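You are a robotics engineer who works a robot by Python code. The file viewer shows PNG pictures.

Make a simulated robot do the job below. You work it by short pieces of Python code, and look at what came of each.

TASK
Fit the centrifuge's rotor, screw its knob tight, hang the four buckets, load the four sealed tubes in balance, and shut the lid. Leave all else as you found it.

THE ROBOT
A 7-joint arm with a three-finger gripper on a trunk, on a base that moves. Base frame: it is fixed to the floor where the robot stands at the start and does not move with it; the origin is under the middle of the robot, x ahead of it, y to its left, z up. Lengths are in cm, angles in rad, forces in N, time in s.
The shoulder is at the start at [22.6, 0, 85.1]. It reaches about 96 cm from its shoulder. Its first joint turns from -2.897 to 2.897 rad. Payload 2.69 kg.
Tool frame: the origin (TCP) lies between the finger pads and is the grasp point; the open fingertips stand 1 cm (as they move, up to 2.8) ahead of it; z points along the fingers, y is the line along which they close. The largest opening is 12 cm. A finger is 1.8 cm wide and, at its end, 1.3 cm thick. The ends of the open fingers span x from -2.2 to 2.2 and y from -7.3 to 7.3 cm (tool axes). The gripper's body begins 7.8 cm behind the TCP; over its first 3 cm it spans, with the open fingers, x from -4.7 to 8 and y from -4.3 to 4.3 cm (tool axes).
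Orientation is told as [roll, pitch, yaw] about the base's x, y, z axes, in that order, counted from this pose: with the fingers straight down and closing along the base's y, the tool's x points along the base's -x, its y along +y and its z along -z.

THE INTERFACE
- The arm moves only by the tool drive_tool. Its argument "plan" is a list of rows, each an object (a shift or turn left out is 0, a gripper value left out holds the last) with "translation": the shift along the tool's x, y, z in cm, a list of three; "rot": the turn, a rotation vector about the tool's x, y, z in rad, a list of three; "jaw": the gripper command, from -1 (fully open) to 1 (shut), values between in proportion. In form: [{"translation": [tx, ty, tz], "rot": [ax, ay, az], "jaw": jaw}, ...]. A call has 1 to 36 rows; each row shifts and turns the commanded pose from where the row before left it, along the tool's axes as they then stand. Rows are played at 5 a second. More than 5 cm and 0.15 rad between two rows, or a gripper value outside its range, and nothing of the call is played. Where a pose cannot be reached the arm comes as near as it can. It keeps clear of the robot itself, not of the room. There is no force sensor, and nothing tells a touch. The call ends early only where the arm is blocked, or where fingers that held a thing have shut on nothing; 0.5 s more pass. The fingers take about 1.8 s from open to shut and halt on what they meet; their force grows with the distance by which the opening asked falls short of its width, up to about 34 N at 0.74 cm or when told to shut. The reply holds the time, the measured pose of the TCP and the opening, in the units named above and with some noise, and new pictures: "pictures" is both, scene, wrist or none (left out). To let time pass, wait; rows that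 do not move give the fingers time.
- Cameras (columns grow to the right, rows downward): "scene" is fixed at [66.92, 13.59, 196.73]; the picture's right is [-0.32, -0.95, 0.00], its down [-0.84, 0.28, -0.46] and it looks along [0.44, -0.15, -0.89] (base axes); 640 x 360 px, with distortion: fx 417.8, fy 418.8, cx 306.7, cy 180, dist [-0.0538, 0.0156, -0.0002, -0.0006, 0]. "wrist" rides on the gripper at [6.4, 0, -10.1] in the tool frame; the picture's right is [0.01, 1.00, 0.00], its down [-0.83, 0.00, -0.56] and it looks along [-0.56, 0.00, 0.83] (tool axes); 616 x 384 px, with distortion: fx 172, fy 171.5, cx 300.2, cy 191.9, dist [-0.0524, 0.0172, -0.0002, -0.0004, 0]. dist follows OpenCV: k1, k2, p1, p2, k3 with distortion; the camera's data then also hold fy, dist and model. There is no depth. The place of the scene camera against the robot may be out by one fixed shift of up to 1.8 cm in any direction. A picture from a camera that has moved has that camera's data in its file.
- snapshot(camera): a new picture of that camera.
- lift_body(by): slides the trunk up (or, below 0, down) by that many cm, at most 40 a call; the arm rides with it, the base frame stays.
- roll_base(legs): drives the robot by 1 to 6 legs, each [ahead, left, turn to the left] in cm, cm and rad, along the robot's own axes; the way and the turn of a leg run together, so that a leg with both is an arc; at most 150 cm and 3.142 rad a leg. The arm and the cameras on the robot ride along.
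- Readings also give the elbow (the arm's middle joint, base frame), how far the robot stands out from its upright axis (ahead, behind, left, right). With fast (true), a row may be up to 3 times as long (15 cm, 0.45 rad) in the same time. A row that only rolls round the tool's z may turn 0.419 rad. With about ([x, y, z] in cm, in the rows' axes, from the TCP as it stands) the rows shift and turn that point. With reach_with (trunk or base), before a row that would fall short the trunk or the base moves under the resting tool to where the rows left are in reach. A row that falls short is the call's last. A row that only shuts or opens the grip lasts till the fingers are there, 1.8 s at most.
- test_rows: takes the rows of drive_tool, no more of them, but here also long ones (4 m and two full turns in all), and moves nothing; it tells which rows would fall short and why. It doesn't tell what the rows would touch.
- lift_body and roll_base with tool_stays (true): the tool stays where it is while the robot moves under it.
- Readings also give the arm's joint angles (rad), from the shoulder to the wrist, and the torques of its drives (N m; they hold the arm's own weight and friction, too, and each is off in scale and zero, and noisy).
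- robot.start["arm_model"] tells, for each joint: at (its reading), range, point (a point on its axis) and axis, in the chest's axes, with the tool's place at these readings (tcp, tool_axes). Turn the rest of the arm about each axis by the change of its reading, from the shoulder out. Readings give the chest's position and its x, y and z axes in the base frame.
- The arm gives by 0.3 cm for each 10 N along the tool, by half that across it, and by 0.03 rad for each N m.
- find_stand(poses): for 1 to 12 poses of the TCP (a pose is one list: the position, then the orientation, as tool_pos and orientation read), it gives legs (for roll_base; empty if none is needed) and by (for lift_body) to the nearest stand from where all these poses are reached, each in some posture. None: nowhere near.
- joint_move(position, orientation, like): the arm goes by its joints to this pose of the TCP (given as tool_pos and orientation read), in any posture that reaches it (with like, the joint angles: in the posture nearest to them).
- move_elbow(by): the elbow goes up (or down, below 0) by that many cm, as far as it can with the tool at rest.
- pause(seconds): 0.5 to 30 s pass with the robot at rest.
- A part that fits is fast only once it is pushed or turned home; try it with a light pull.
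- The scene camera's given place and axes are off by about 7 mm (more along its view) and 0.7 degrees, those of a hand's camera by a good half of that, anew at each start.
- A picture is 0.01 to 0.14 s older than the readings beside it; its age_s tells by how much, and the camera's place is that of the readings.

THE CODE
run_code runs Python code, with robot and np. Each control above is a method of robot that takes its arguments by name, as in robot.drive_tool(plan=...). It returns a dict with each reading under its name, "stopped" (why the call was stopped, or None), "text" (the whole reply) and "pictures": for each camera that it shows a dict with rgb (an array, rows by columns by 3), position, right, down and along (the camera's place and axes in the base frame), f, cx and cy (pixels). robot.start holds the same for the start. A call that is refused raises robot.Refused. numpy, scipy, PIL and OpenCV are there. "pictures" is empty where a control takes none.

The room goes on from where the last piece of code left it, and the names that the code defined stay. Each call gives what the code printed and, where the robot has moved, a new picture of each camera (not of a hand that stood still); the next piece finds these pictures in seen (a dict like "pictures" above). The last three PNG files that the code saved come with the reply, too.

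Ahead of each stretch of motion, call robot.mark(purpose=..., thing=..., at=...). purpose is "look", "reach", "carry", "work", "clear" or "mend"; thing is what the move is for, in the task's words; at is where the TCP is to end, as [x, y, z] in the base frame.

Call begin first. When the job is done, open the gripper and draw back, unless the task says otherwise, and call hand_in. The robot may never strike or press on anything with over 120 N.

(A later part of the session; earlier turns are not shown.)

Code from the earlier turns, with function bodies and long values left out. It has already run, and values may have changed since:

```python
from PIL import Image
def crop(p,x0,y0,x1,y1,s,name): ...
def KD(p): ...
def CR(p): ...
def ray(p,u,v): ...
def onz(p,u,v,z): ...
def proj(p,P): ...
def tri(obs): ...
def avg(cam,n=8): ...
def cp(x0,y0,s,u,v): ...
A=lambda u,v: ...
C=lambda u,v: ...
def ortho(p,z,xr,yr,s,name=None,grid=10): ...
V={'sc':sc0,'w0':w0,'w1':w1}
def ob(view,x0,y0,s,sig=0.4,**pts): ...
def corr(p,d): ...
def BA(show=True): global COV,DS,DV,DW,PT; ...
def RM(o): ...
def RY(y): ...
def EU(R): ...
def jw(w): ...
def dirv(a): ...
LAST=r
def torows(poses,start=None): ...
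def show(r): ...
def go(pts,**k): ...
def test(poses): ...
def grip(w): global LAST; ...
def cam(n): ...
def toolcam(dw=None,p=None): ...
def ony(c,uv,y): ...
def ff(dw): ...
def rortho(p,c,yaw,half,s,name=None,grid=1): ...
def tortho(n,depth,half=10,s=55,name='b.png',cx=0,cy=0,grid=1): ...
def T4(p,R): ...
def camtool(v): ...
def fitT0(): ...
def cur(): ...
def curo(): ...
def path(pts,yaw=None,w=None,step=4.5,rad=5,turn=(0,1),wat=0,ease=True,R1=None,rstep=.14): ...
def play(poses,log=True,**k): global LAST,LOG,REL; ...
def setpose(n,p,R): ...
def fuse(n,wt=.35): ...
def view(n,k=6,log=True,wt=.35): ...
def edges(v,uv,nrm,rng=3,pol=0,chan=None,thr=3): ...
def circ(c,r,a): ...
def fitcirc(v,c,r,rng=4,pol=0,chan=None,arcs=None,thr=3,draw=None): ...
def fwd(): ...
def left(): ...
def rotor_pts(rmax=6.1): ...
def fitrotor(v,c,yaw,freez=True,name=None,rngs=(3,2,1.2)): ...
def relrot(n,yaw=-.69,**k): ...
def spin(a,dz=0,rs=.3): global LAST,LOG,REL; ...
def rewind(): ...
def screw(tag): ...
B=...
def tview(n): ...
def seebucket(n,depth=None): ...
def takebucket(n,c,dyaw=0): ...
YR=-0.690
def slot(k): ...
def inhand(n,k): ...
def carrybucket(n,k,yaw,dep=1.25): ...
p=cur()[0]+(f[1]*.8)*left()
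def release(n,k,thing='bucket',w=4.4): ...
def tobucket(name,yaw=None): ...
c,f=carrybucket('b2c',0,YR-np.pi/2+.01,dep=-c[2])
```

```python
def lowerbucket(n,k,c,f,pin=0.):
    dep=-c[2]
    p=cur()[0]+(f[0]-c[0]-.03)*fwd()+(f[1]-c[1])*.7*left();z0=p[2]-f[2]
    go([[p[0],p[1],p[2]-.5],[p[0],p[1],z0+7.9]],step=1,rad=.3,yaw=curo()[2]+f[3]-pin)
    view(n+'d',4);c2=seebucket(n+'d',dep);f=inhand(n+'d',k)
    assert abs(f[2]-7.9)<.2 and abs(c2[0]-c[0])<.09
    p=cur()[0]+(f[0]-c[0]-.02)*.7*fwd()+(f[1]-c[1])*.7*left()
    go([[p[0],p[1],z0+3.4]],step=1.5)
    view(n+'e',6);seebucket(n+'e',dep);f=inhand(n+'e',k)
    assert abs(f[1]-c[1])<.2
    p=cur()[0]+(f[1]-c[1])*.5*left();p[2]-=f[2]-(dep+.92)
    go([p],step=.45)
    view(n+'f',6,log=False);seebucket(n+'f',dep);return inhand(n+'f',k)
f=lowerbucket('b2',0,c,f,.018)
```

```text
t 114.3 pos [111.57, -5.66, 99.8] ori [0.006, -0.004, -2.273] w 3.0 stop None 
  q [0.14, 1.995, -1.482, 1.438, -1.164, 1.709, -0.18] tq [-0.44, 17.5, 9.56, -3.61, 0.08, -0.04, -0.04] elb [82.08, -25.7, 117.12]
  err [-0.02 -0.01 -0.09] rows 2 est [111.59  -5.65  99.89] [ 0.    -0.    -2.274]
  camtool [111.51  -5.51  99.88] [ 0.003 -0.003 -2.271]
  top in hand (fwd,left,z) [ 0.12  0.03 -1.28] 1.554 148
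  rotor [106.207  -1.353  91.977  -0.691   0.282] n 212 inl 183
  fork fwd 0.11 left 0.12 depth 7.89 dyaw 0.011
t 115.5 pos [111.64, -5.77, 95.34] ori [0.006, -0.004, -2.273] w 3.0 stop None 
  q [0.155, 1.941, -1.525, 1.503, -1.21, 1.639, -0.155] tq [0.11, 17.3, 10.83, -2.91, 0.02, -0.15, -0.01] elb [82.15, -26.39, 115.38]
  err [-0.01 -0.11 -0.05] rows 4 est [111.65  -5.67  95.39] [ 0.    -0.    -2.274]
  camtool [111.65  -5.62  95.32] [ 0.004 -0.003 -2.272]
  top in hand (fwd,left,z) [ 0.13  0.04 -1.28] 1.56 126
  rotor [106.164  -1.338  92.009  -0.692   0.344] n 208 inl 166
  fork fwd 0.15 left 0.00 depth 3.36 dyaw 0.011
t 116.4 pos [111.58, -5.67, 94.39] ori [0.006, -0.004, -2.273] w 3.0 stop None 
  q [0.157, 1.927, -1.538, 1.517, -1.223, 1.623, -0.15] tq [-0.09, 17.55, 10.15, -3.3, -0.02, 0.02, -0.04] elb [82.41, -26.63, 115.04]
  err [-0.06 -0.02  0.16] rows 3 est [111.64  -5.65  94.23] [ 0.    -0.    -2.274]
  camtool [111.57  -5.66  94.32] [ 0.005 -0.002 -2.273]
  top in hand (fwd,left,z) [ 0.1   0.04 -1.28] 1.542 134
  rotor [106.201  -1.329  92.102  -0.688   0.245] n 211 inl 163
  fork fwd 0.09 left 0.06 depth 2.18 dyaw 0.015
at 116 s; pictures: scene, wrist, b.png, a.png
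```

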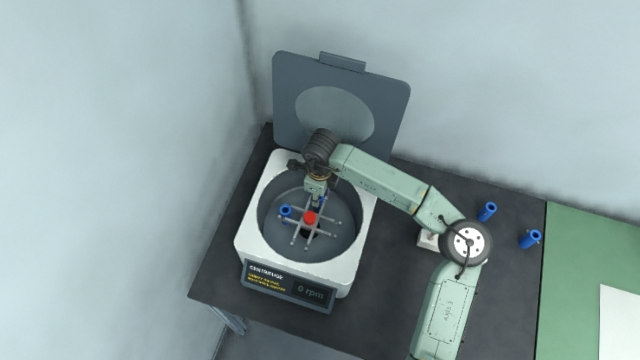

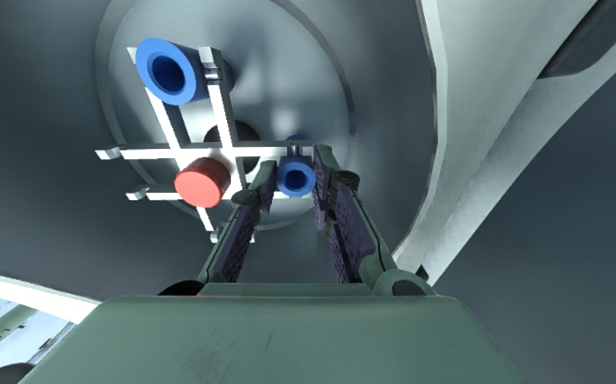

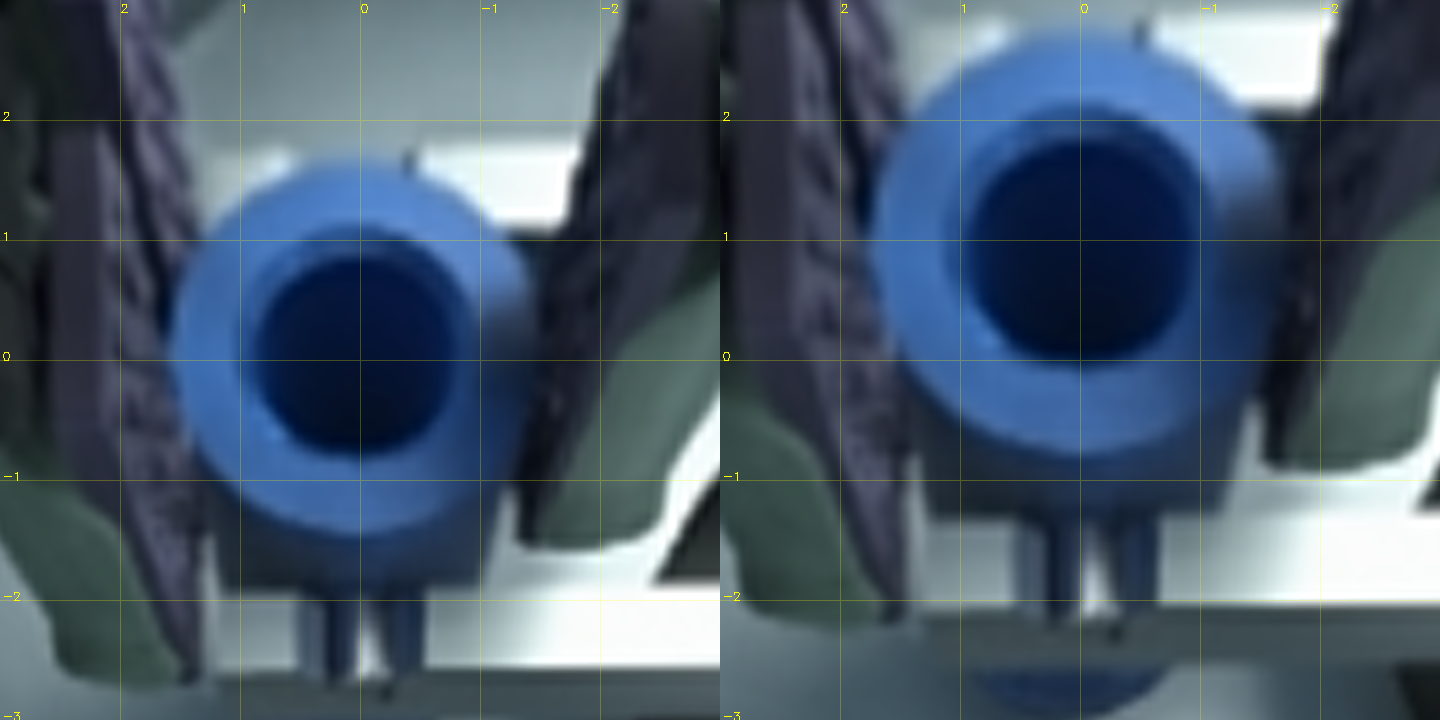

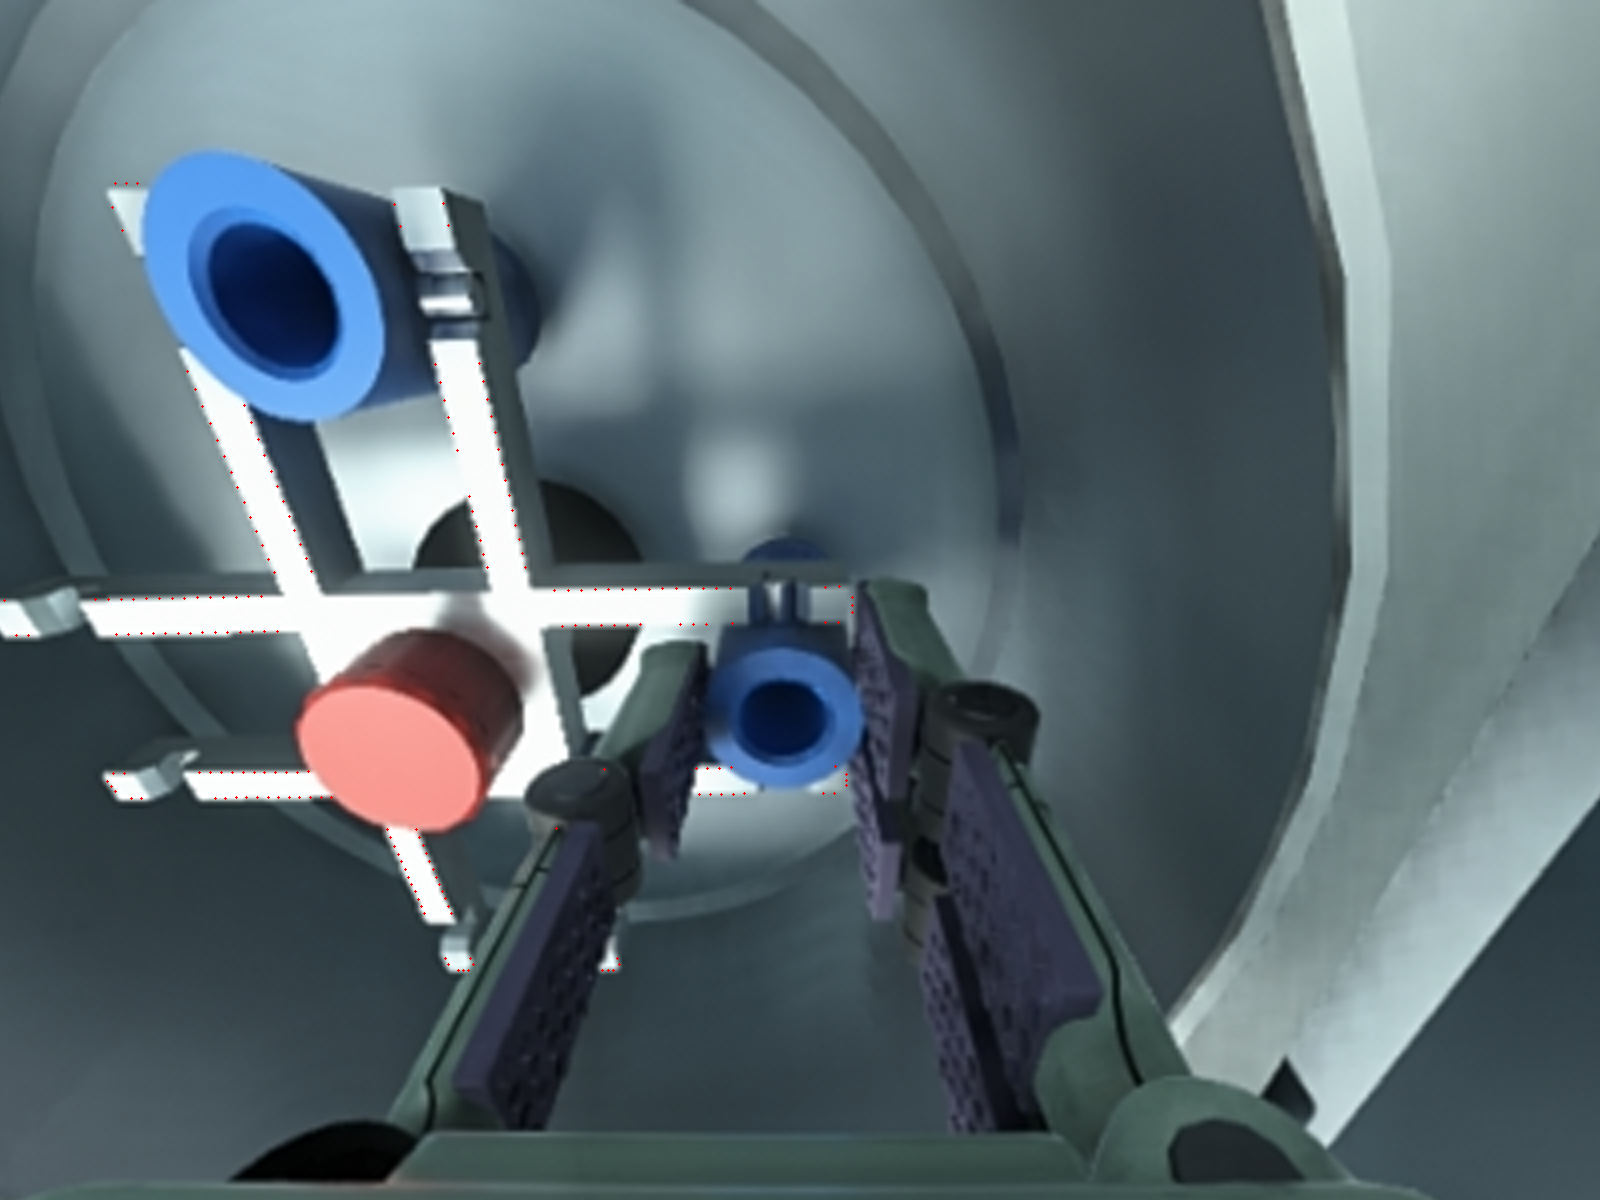

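```python
Image.fromarray(np.hstack([rortho(cam(n),[94.06,-51.65,88],-1.12,4,60,None,1) for n in('b2a','b2b','w6')])).save('a.png')
def UV(u,v,z): return np.array([.8*u+.6*v,-.6*u+.8*v,z])
def tobucket(name,via=[]):
    b,yb=B[name];p=cur()[0]
    robot.mark(purpose='reach',thing='bucket',at=[float(b[0]),float(b[1]),90.75])
    ps=path([[p[0],p[1],103.8]]+via+[[b[0],b[1],102],[b[0],b[1],93.2]],yaw=yb,rad=4.5,turn=(.1,.88),rstep=.148)
    t=robot.test_rows(plan=torows(ps))['text'];print(t);assert 'every row' in t
    play(ps);view(name+'a');return seebucket(name+'a')
release('b2g',0)
c=tobucket('b3',[UV(91.5,38,103.8)])
```

```text
t 117.2 pos [111.59, -5.67, 94.41] ori [0.005, -0.003, -2.282] w 4.46 stop None 
  q [0.157, 1.929, -1.538, 1.515, -1.222, 1.623, -0.141] tq [0.03, 17.2, 9.63, -2.88, 0.03, -0.09, 0.01] elb [82.41, -26.63, 115.04]
  camtool [111.56  -5.66  94.31] [ 0.006 -0.002 -2.279]
every row is in reach
t 121.3 pos [94.03, -51.76, 93.24] ori [0.001, 0.002, -1.124] w 4.46 stop None 
  q [0.908, 1.785, -1.45, 1.293, -1.395, 1.742, -2.257] tq [0.19, 19.14, 9.64, -1.03, 0.05, -0.16, -0.05] elb [60.49, -39.45, 110.1]
  err [-0.03 -0.11  0.04] rows 18 est [ 94.06 -51.65  93.2 ] [ 0.    0.   -1.12]
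  camtool [ 93.84 -51.52  93.25] [-0.    -0.001 -1.123]
  top in hand (fwd,left,z) [ 0.28  0.08 -3.72] 1.555 157
at 121 s; pictures: scene, wrist, a.png, c.png, b.png
```

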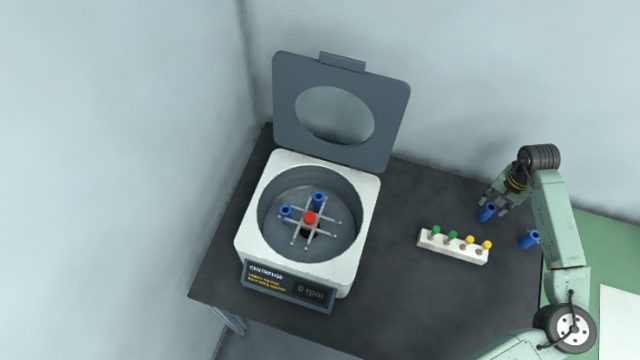

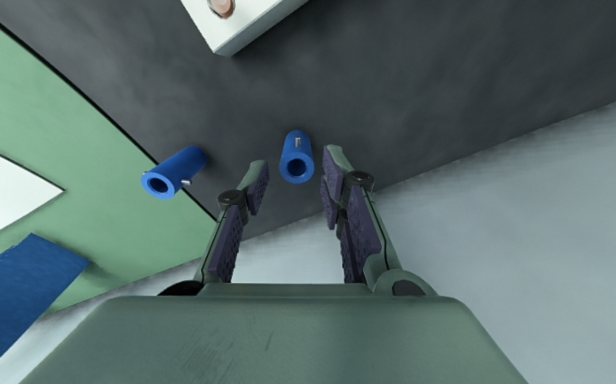

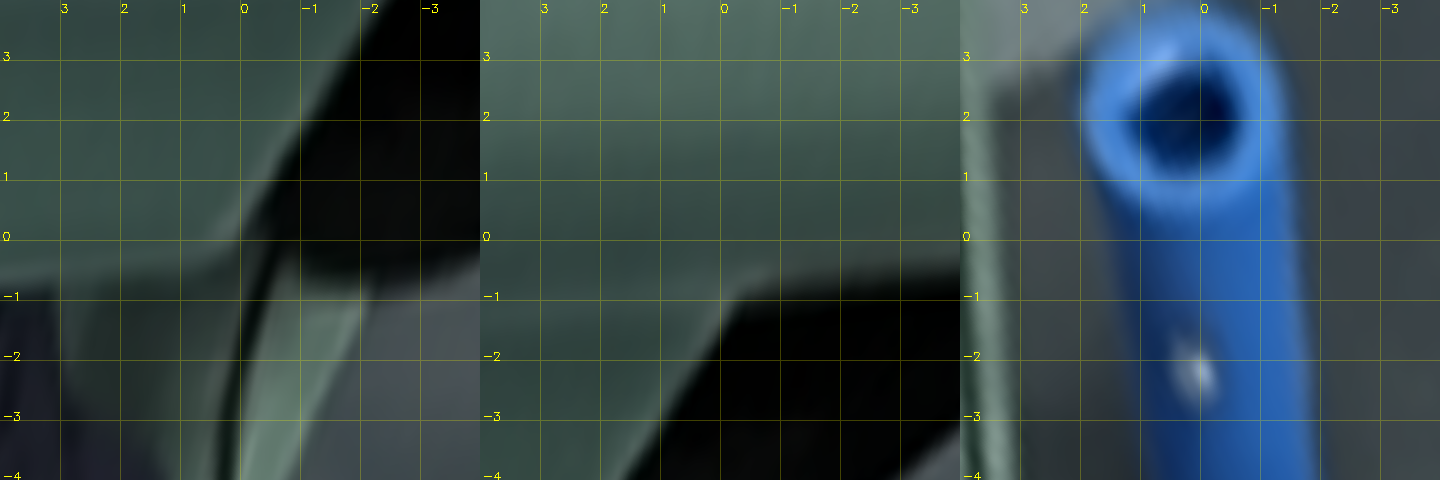

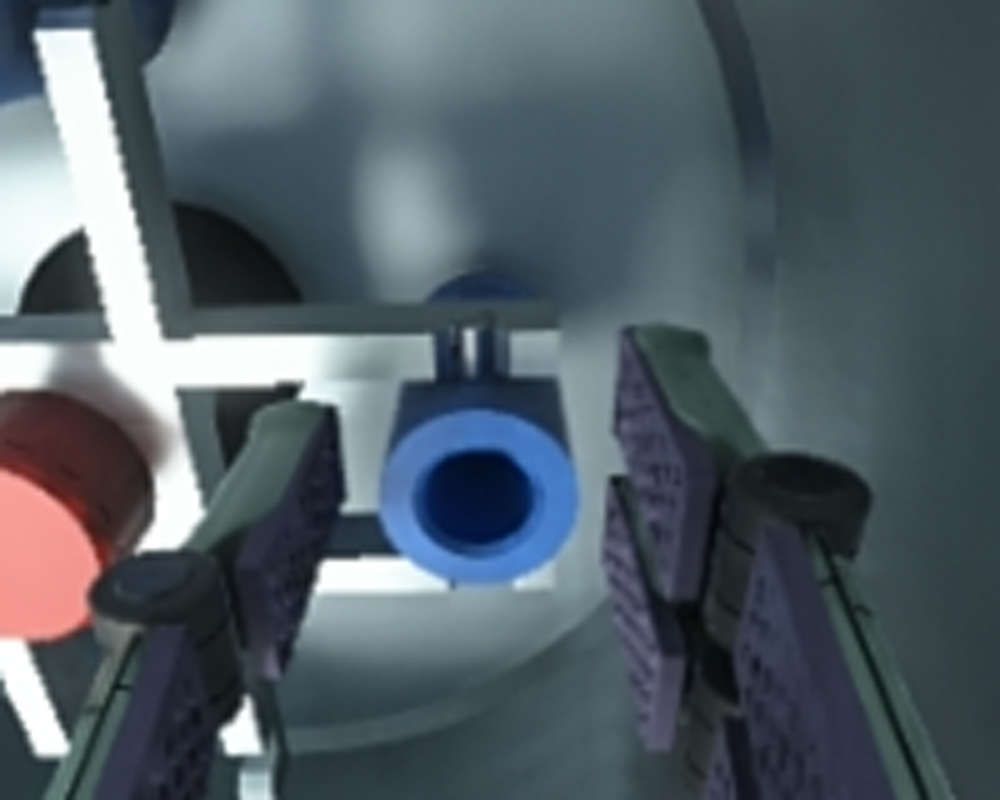

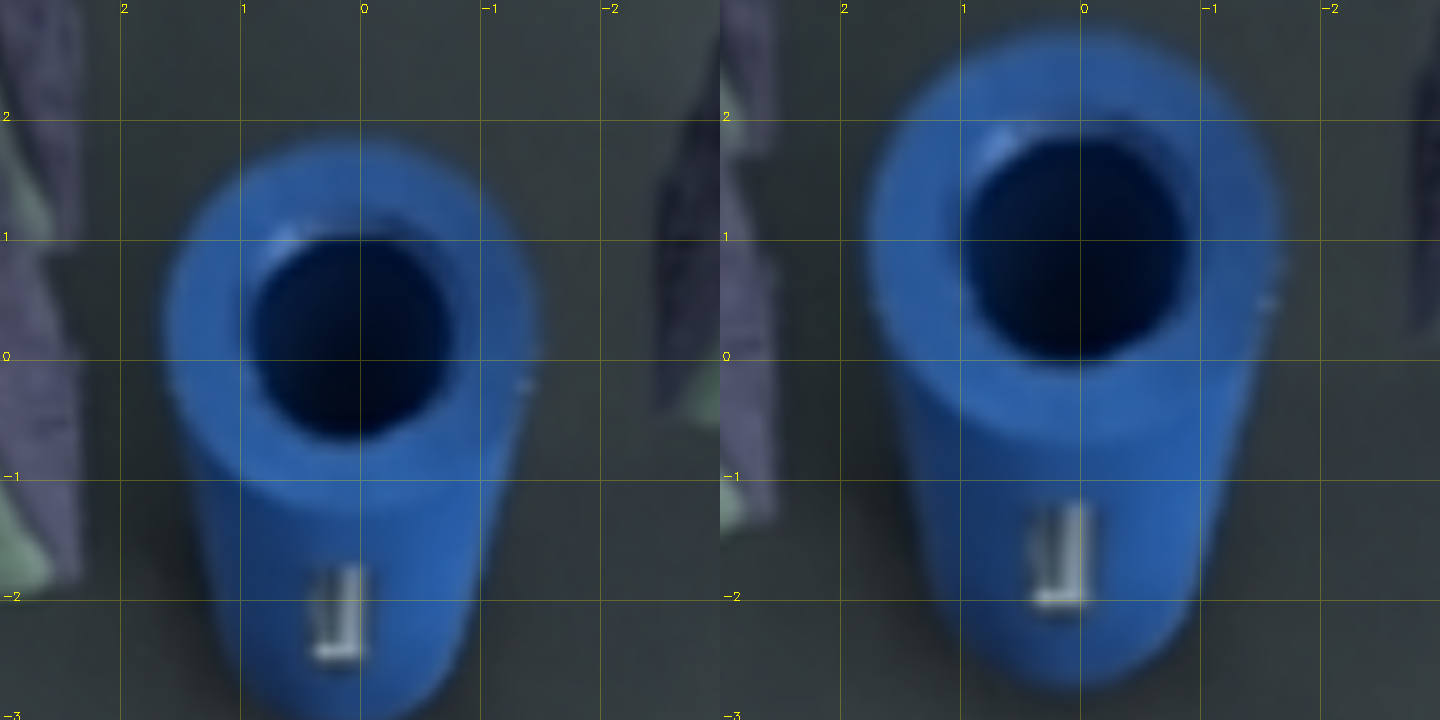

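```python
c=takebucket('b3b',c,-.04)
assert 2.9<LAST['gripper_width']<3.1 and abs(c[0])<.18
c,f=carrybucket('b3c',2,YR+np.pi/2,dep=-c[2])
print(fitcirc(cam('b3a'),B['b4'][0],1.52,rng=4,pol=-1,chan=[-.5,-.3,1]))
Image.fromarray(np.hstack([rortho(cam(n),[82.7,-59.05,88],.21,4,60,None,1) for n in('b3a','b3b','b2a')])).save('c.png')
```

```text
t 122.3 pos [94.1, -51.85, 90.84] ori [0.0, 0.0, -1.163] w 4.12 stop None 
  q [0.909, 1.756, -1.475, 1.304, -1.415, 1.71, -2.22] tq [0.39, 19.31, 9.64, -0.64, 0.0, -0.14, 0.0] elb [60.44, -39.75, 108.84]
  err [-0.12 -0.02  0.09] rows 3 est [ 94.22 -51.83  90.76] [-0.   -0.   -1.16]
t 123.2 pos [94.08, -51.86, 90.83] ori [-0.002, 0.0, -1.163] w 2.96 stop None 
  q [0.909, 1.756, -1.477, 1.304, -1.417, 1.71, -2.22] tq [-0.08, 19.82, 9.61, -1.55, 0.07, -0.08, -0.02] elb [60.44, -39.75, 108.84]
  camtool [ 94.11 -51.83  90.81] [-0.001  0.001 -1.163]
  top in hand (fwd,left,z) [-0.07  0.02 -1.28] 1.535 119
every row is in reach
t 128.6 pos [100.73, 3.11, 101.79] ori [0.001, -0.002, 0.881] w 2.96 stop None 
  q [0.148, 1.923, -1.229, 1.792, -1.141, 1.803, -2.92] tq [-0.28, 14.02, 9.4, -3.83, 0.0, 0.07, 0.02] elb [81.94, -26.31, 115.77]
  err [-0.02 -0.02  0.09] rows 24 est [100.75   3.12 101.7 ] [ 0.    -0.     0.881]
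  camtool [100.64   3.15 101.8 ] [-0.001 -0.     0.883]
  top in hand (fwd,left,z) [-0.08  0.01 -1.28] 1.54 148
  rotor [106.231  -1.292  91.857  -0.685   0.121] n 220 inl 211
  fork fwd 0.05 left -0.06 depth 9.88 dyaw 0.005
(array([ 82.83750827, -59.45752127,  89.5       ]), np.float64(1.551), 176)
at 129 s; pictures: scene, wrist, b.png, a.png, c.png
```

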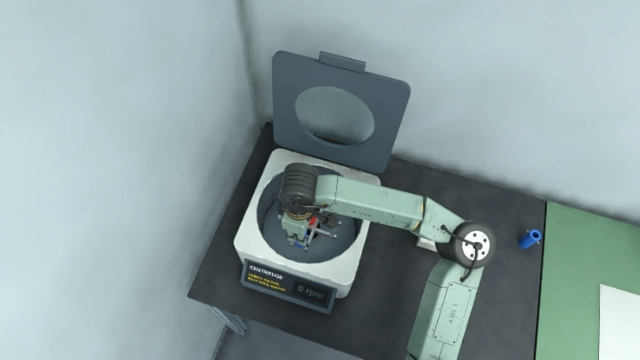

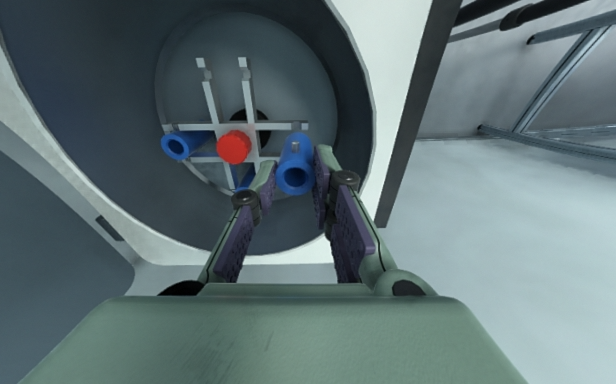

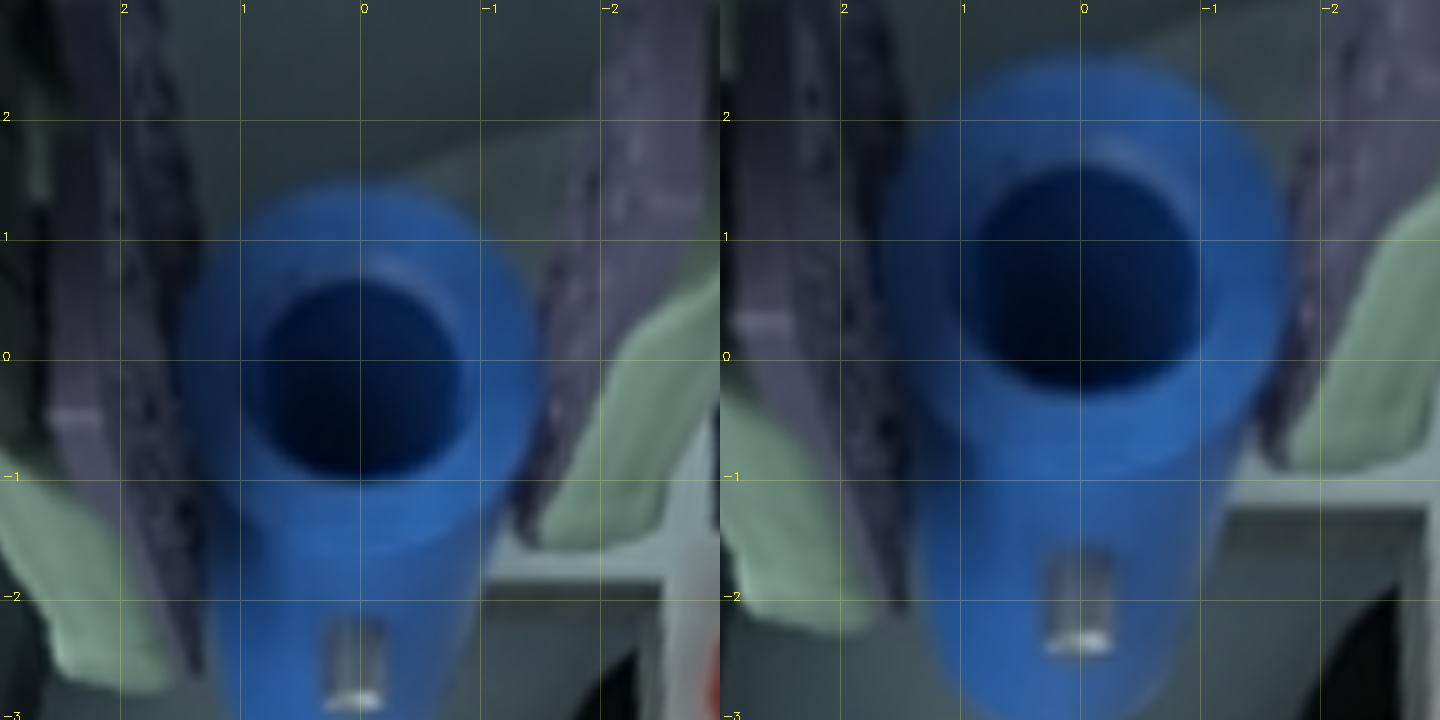

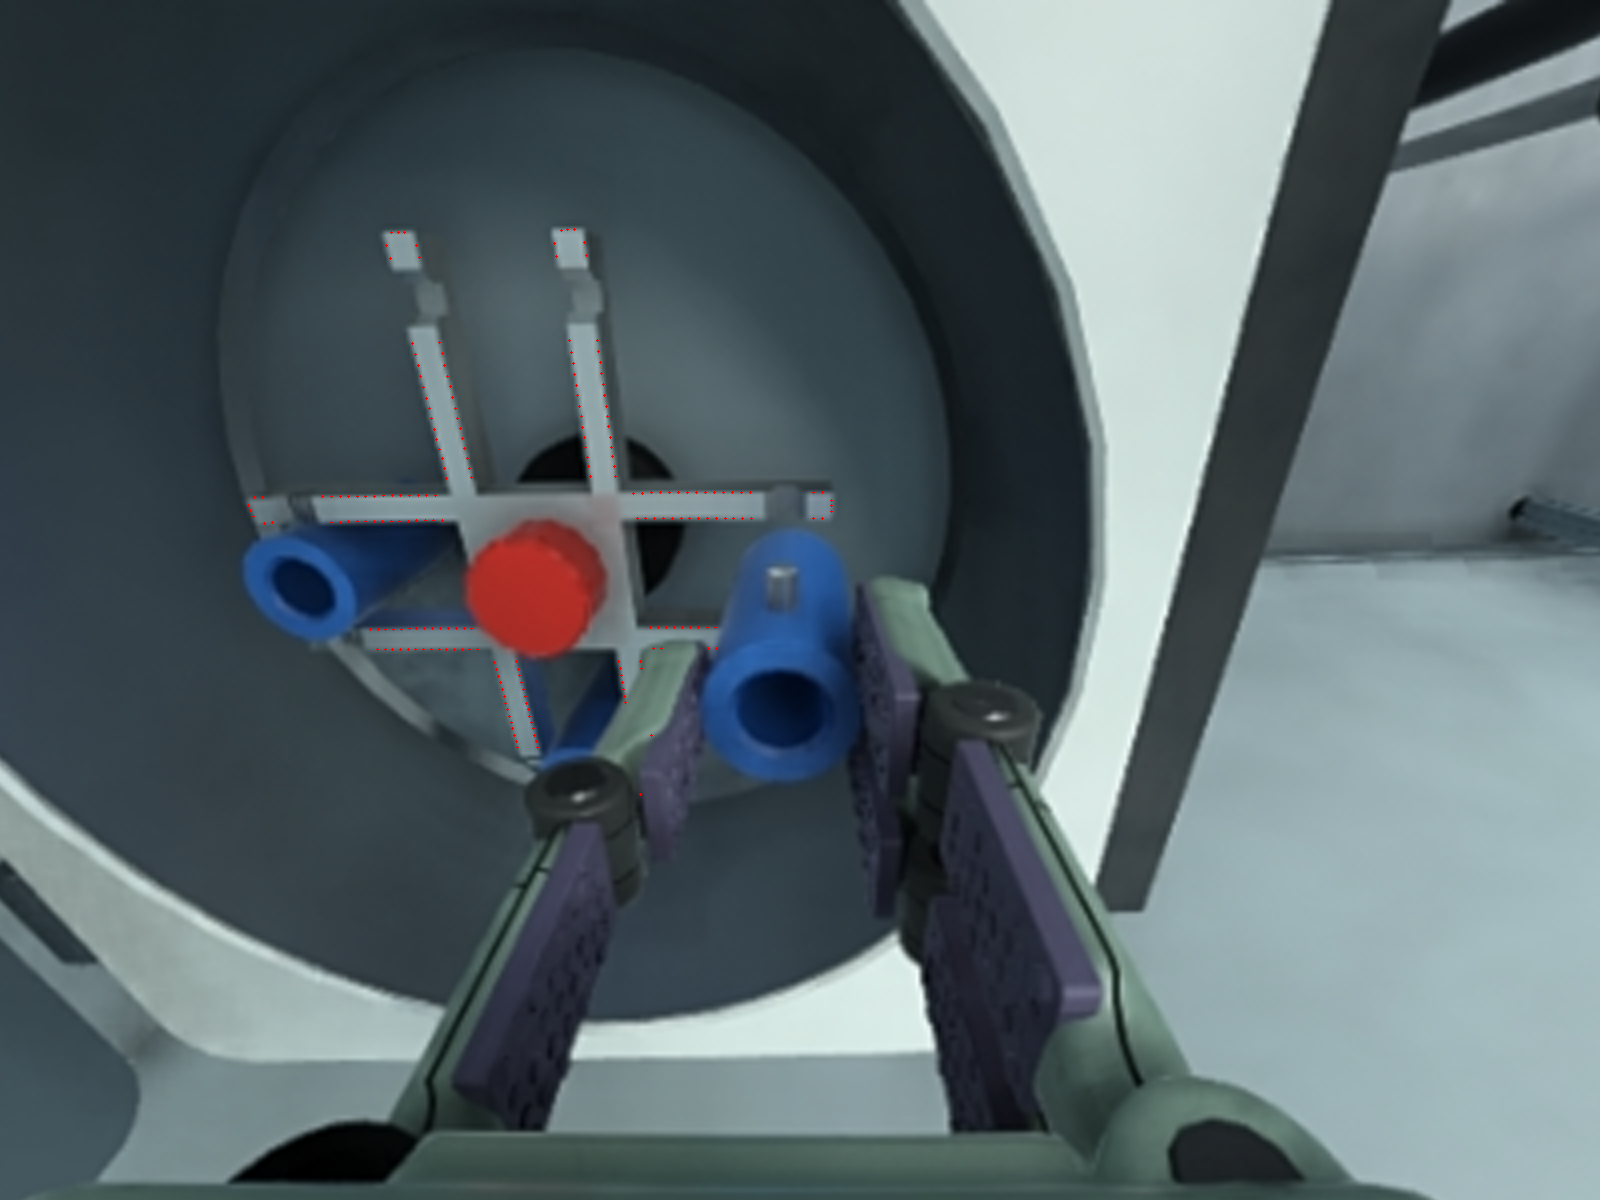

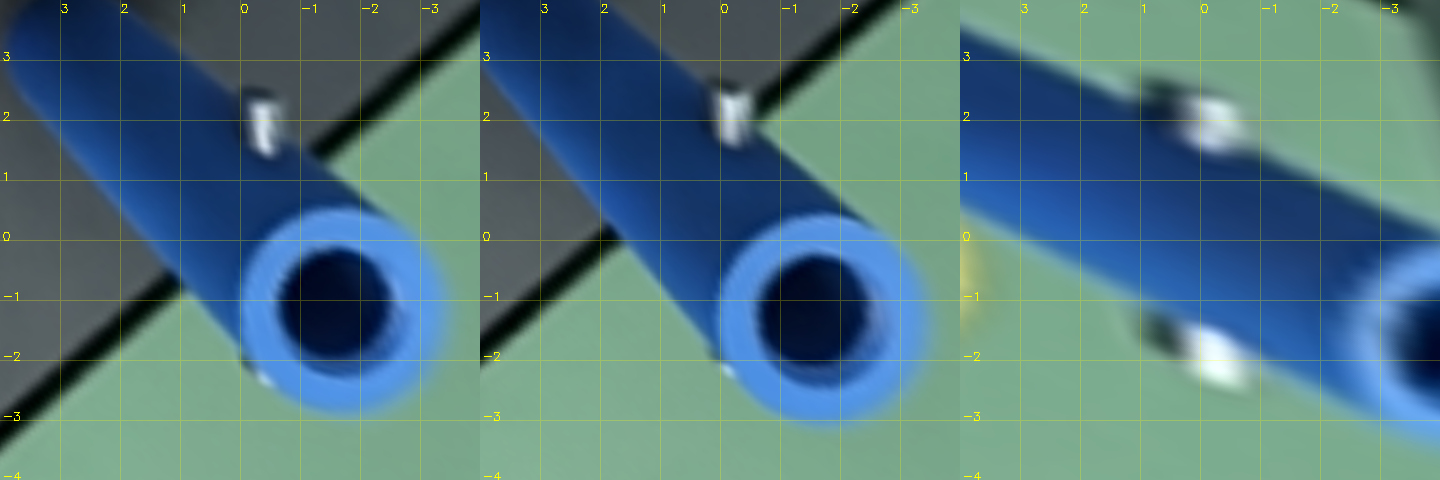

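```python
f=lowerbucket('b3',2,c,f,0.)
```

```text
t 129.5 pos [101.0, 3.23, 99.72] ori [0.001, -0.002, 0.881] w 2.96 stop None 
  q [0.152, 1.895, -1.257, 1.826, -1.171, 1.775, -2.911] tq [0.13, 14.36, 9.66, -3.11, -0.03, -0.11, 0.01] elb [82.26, -26.72, 114.56]
  err [ 0.15  0.06 -0.01] rows 3 est [100.85   3.17  99.73] [ 0.    -0.     0.886]
  camtool [100.81   3.13  99.58] [-0.001 -0.     0.884]
  top in hand (fwd,left,z) [-0.09  0.01 -1.28] 1.537 159
  rotor [106.262  -1.275  91.949  -0.685   0.113] n 218 inl 212
  fork fwd -0.04 left 0.01 depth 7.75 dyaw 0.002
t 130.7 pos [100.84, 3.24, 95.28] ori [-0.001, -0.002, 0.881] w 2.96 stop None 
  q [0.166, 1.85, -1.325, 1.89, -1.227, 1.705, -2.894] tq [0.42, 13.96, 9.84, -2.89, 0.11, -0.07, -0.09] elb [82.65, -27.41, 112.97]
  err [-0.02  0.05  0.05] rows 4 est [100.86   3.19  95.23] [-0.    -0.     0.885]
  camtool [100.81   3.06  95.24] [-0.004  0.001  0.882]
  top in hand (fwd,left,z) [-0.09  0.   -1.28] 1.535 154
  rotor [106.261  -1.307  91.916  -0.687   0.113] n 187 inl 173
  fork fwd -0.03 left -0.02 depth 3.32 dyaw 0.001
t 131.6 pos [100.76, 3.11, 94.34] ori [-0.002, -0.003, 0.88] w 2.96 stop None 
  q [0.168, 1.838, -1.34, 1.906, -1.244, 1.691, -2.889] tq [-0.98, 13.73, 8.71, -1.29, 0.82, -0.21, -0.03] elb [82.87, -27.88, 112.4]
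  err [-0.11 -0.07  0.24] rows 3 est [100.87   3.17  94.11] [-0.    -0.     0.885]
  camtool [100.82   3.24  94.32] [-0.005 -0.001  0.88 ]
  top in hand (fwd,left,z) [-0.08  0.01 -1.28] 1.535 128
  rotor [106.229  -1.279  91.888  -0.681   0.185] n 196 inl 180
  fork fwd -0.07 left 0.01 depth 2.30 dyaw 0.007
at 132 s; pictures: scene, wrist, b.png, a.png
```

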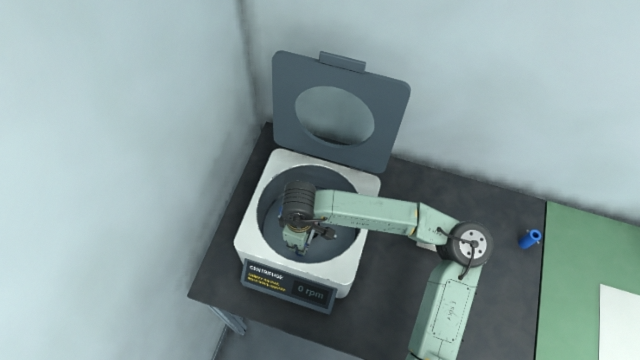

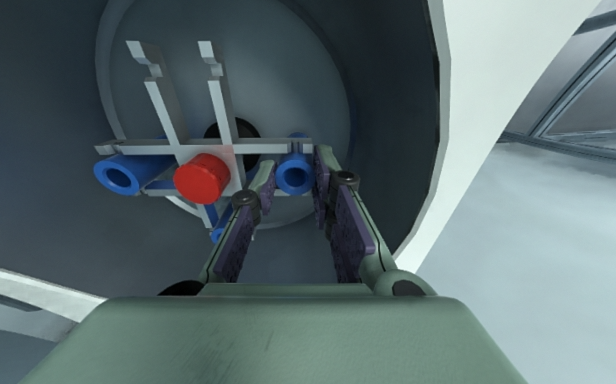

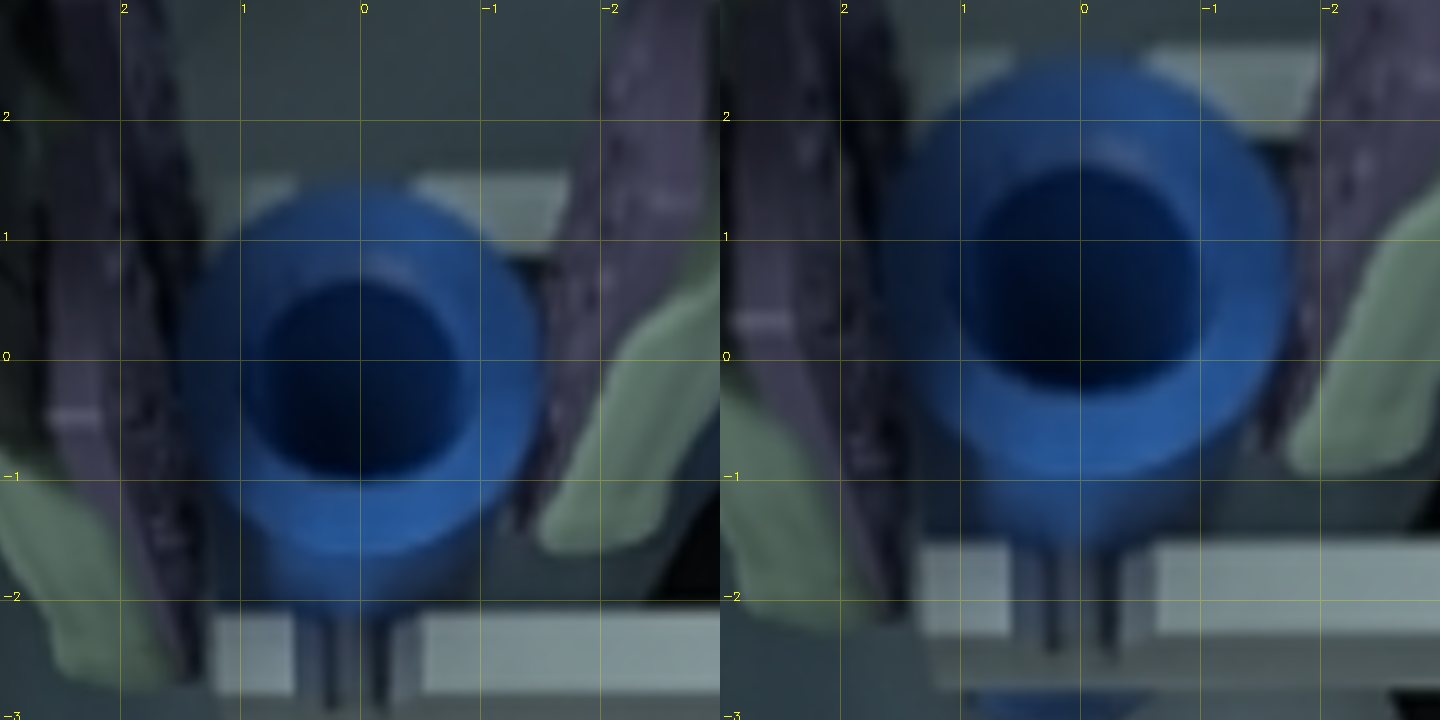

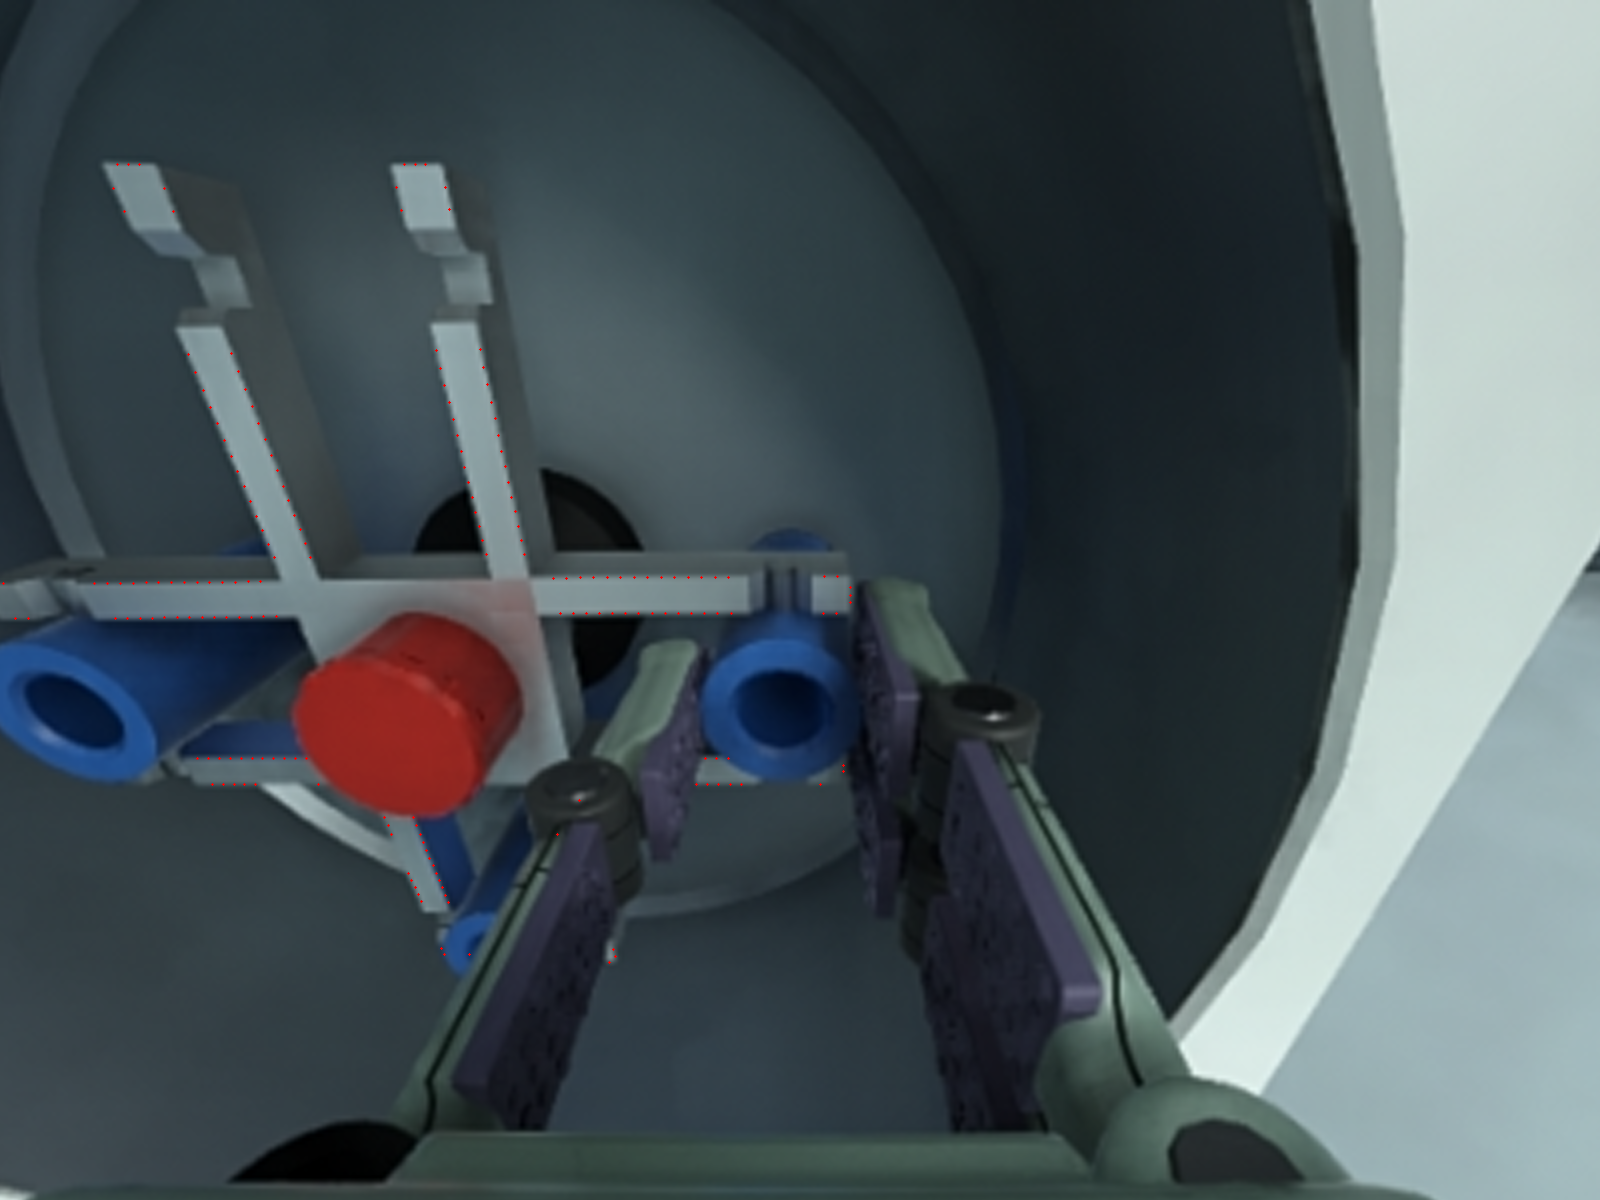

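```python
B['b4']=(np.array([82.78,-59.3,89.5]),-2.925)
release('b3g',2)
c=tobucket('b4')
```

```text
t 132.3 pos [100.97, 3.25, 94.22] ori [-0.002, -0.003, 0.88] w 4.44 stop None 
  q [0.166, 1.838, -1.344, 1.906, -1.246, 1.689, -2.887] tq [0.36, 13.67, 9.73, -2.83, 0.13, -0.06, -0.08] elb [82.84, -27.59, 112.1]
  camtool [100.89   3.4   94.2 ] [-0.004 -0.002  0.882]
every row is in reach
t 139.3 pos [82.51, -59.2, 93.13] ori [-0.002, -0.001, -2.925] w 4.44 stop None 
  q [1.129, 1.885, -1.595, 1.269, -1.26, 1.642, -0.723] tq [-0.05, 19.26, 9.39, -2.3, 0.09, -0.14, -0.04] elb [52.75, -38.99, 112.99]
  err [-0.27  0.1  -0.07] rows 33 est [ 82.77 -59.3   93.19] [-0.    -0.    -2.925]
  camtool [ 82.43 -59.13  93.17] [-0.001  0.    -2.924]
  top in hand (fwd,left,z) [-0.16  0.1  -3.68] 1.553 177
at 139 s; pictures: scene, wrist, c.png, b.png
```

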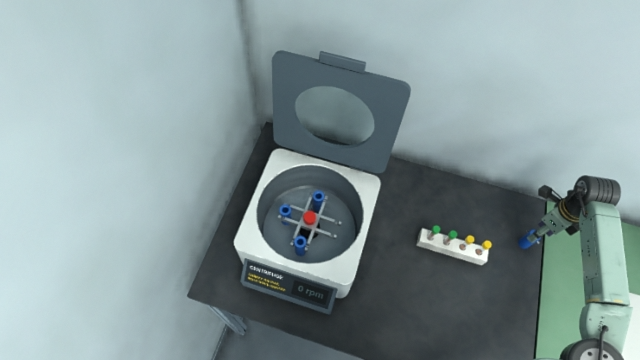

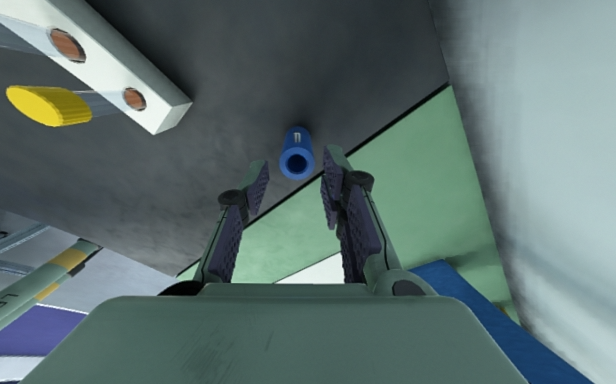

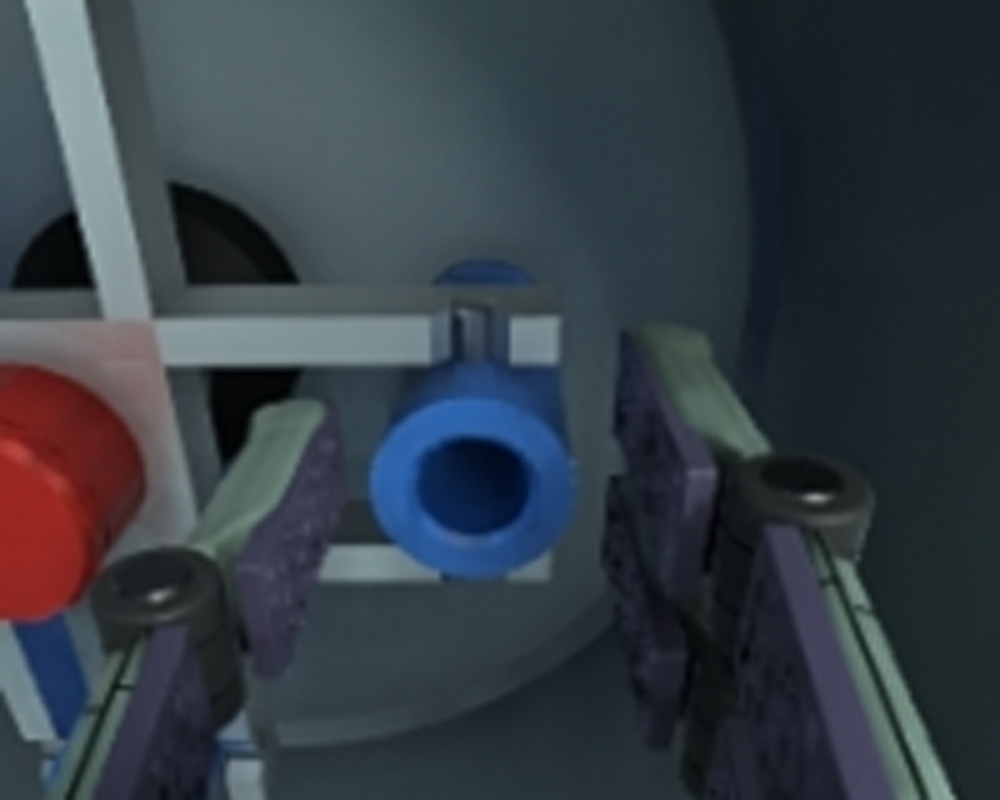

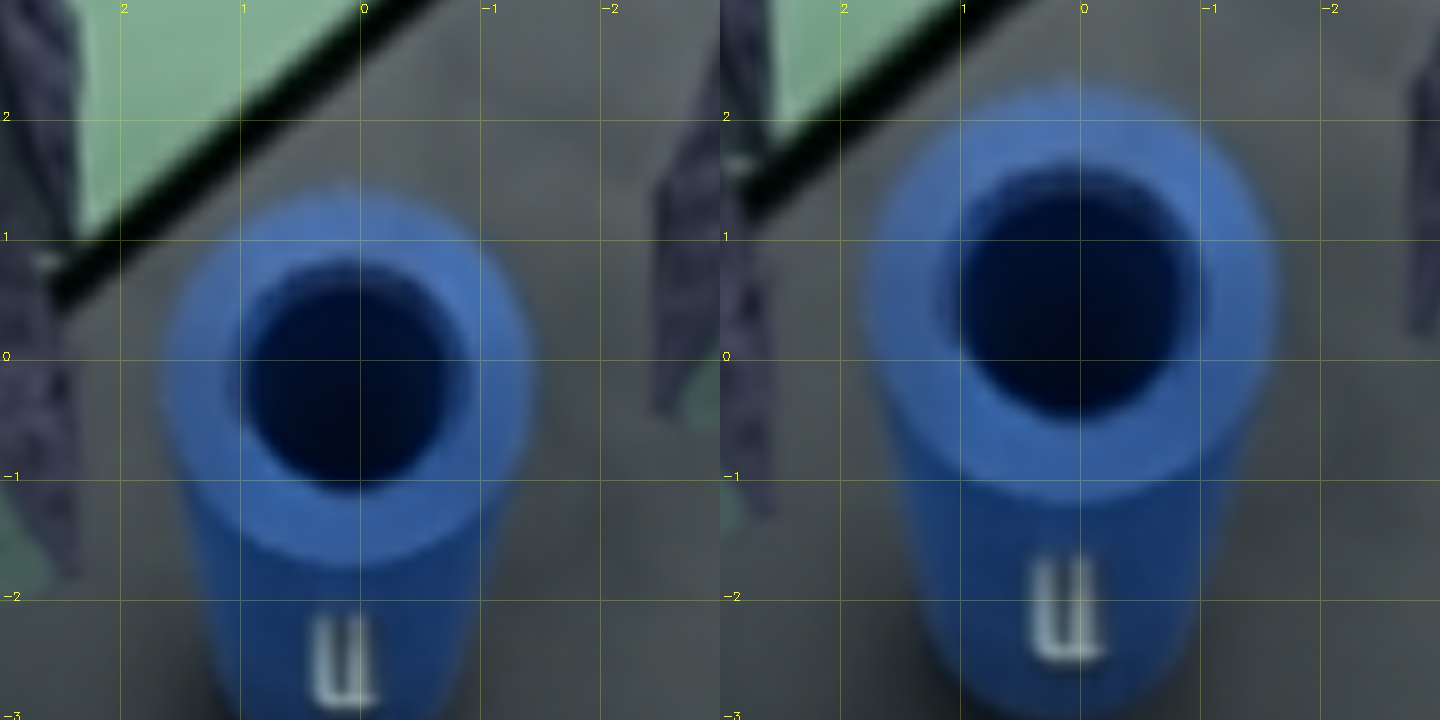

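```python
c=takebucket('b4b',c,-.005)
assert 2.9<LAST['gripper_width']<3.1 and abs(c[0])<.18
c,f=carrybucket('b4c',3,YR-np.pi,dep=-c[2])
```

```text
t 140.4 pos [82.83, -59.22, 90.81] ori [-0.002, -0.001, -2.924] w 4.15 stop None 
  q [1.127, 1.855, -1.616, 1.288, -1.283, 1.609, -0.71] tq [0.42, 19.86, 9.38, -2.19, 0.1, -0.12, -0.02] elb [52.92, -39.38, 112.05]
  err [-0.15  0.13  0.06] rows 3 est [ 82.97 -59.35  90.75] [-0.   -0.   -2.93]
t 141.3 pos [82.83, -59.23, 90.8] ori [-0.003, 0.0, -2.935] w 3.0 stop None 
  q [1.127, 1.855, -1.618, 1.288, -1.283, 1.607, -0.703] tq [-0.21, 19.3, 9.45, -2.54, 0.04, -0.08, 0.0] elb [52.92, -39.38, 112.05]
  camtool [ 82.84 -59.13  90.66] [-0.003 -0.    -2.934]
  top in hand (fwd,left,z) [ 0.13  0.04 -1.24] 1.546 168
every row is in reach
t 146.6 pos [101.92, -6.79, 101.56] ori [0.002, 0.001, 2.449] w 3.0 stop None 
  q [0.375, 1.972, -1.274, 1.775, -1.108, 1.758, 1.543] tq [-0.25, 13.98, 9.58, -3.67, 0.07, -0.03, -0.01] elb [76.45, -31.12, 117.26]
  err [ 0.23 -0.06 -0.14] rows 24 est [101.7   -6.73 101.7 ] [ 0.     0.    -3.832]
  camtool [101.95  -6.65 101.53] [-0.001  0.001  2.452]
  top in hand (fwd,left,z) [ 0.12  0.04 -1.24] 1.55 177
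  rotor [106.072  -1.283  92.016  -0.682   0.172] n 207 inl 201
  fork fwd 0.11 left 0.07 depth 9.63 dyaw 0.008
at 147 s; pictures: scene, wrist, b.png, a.png
```

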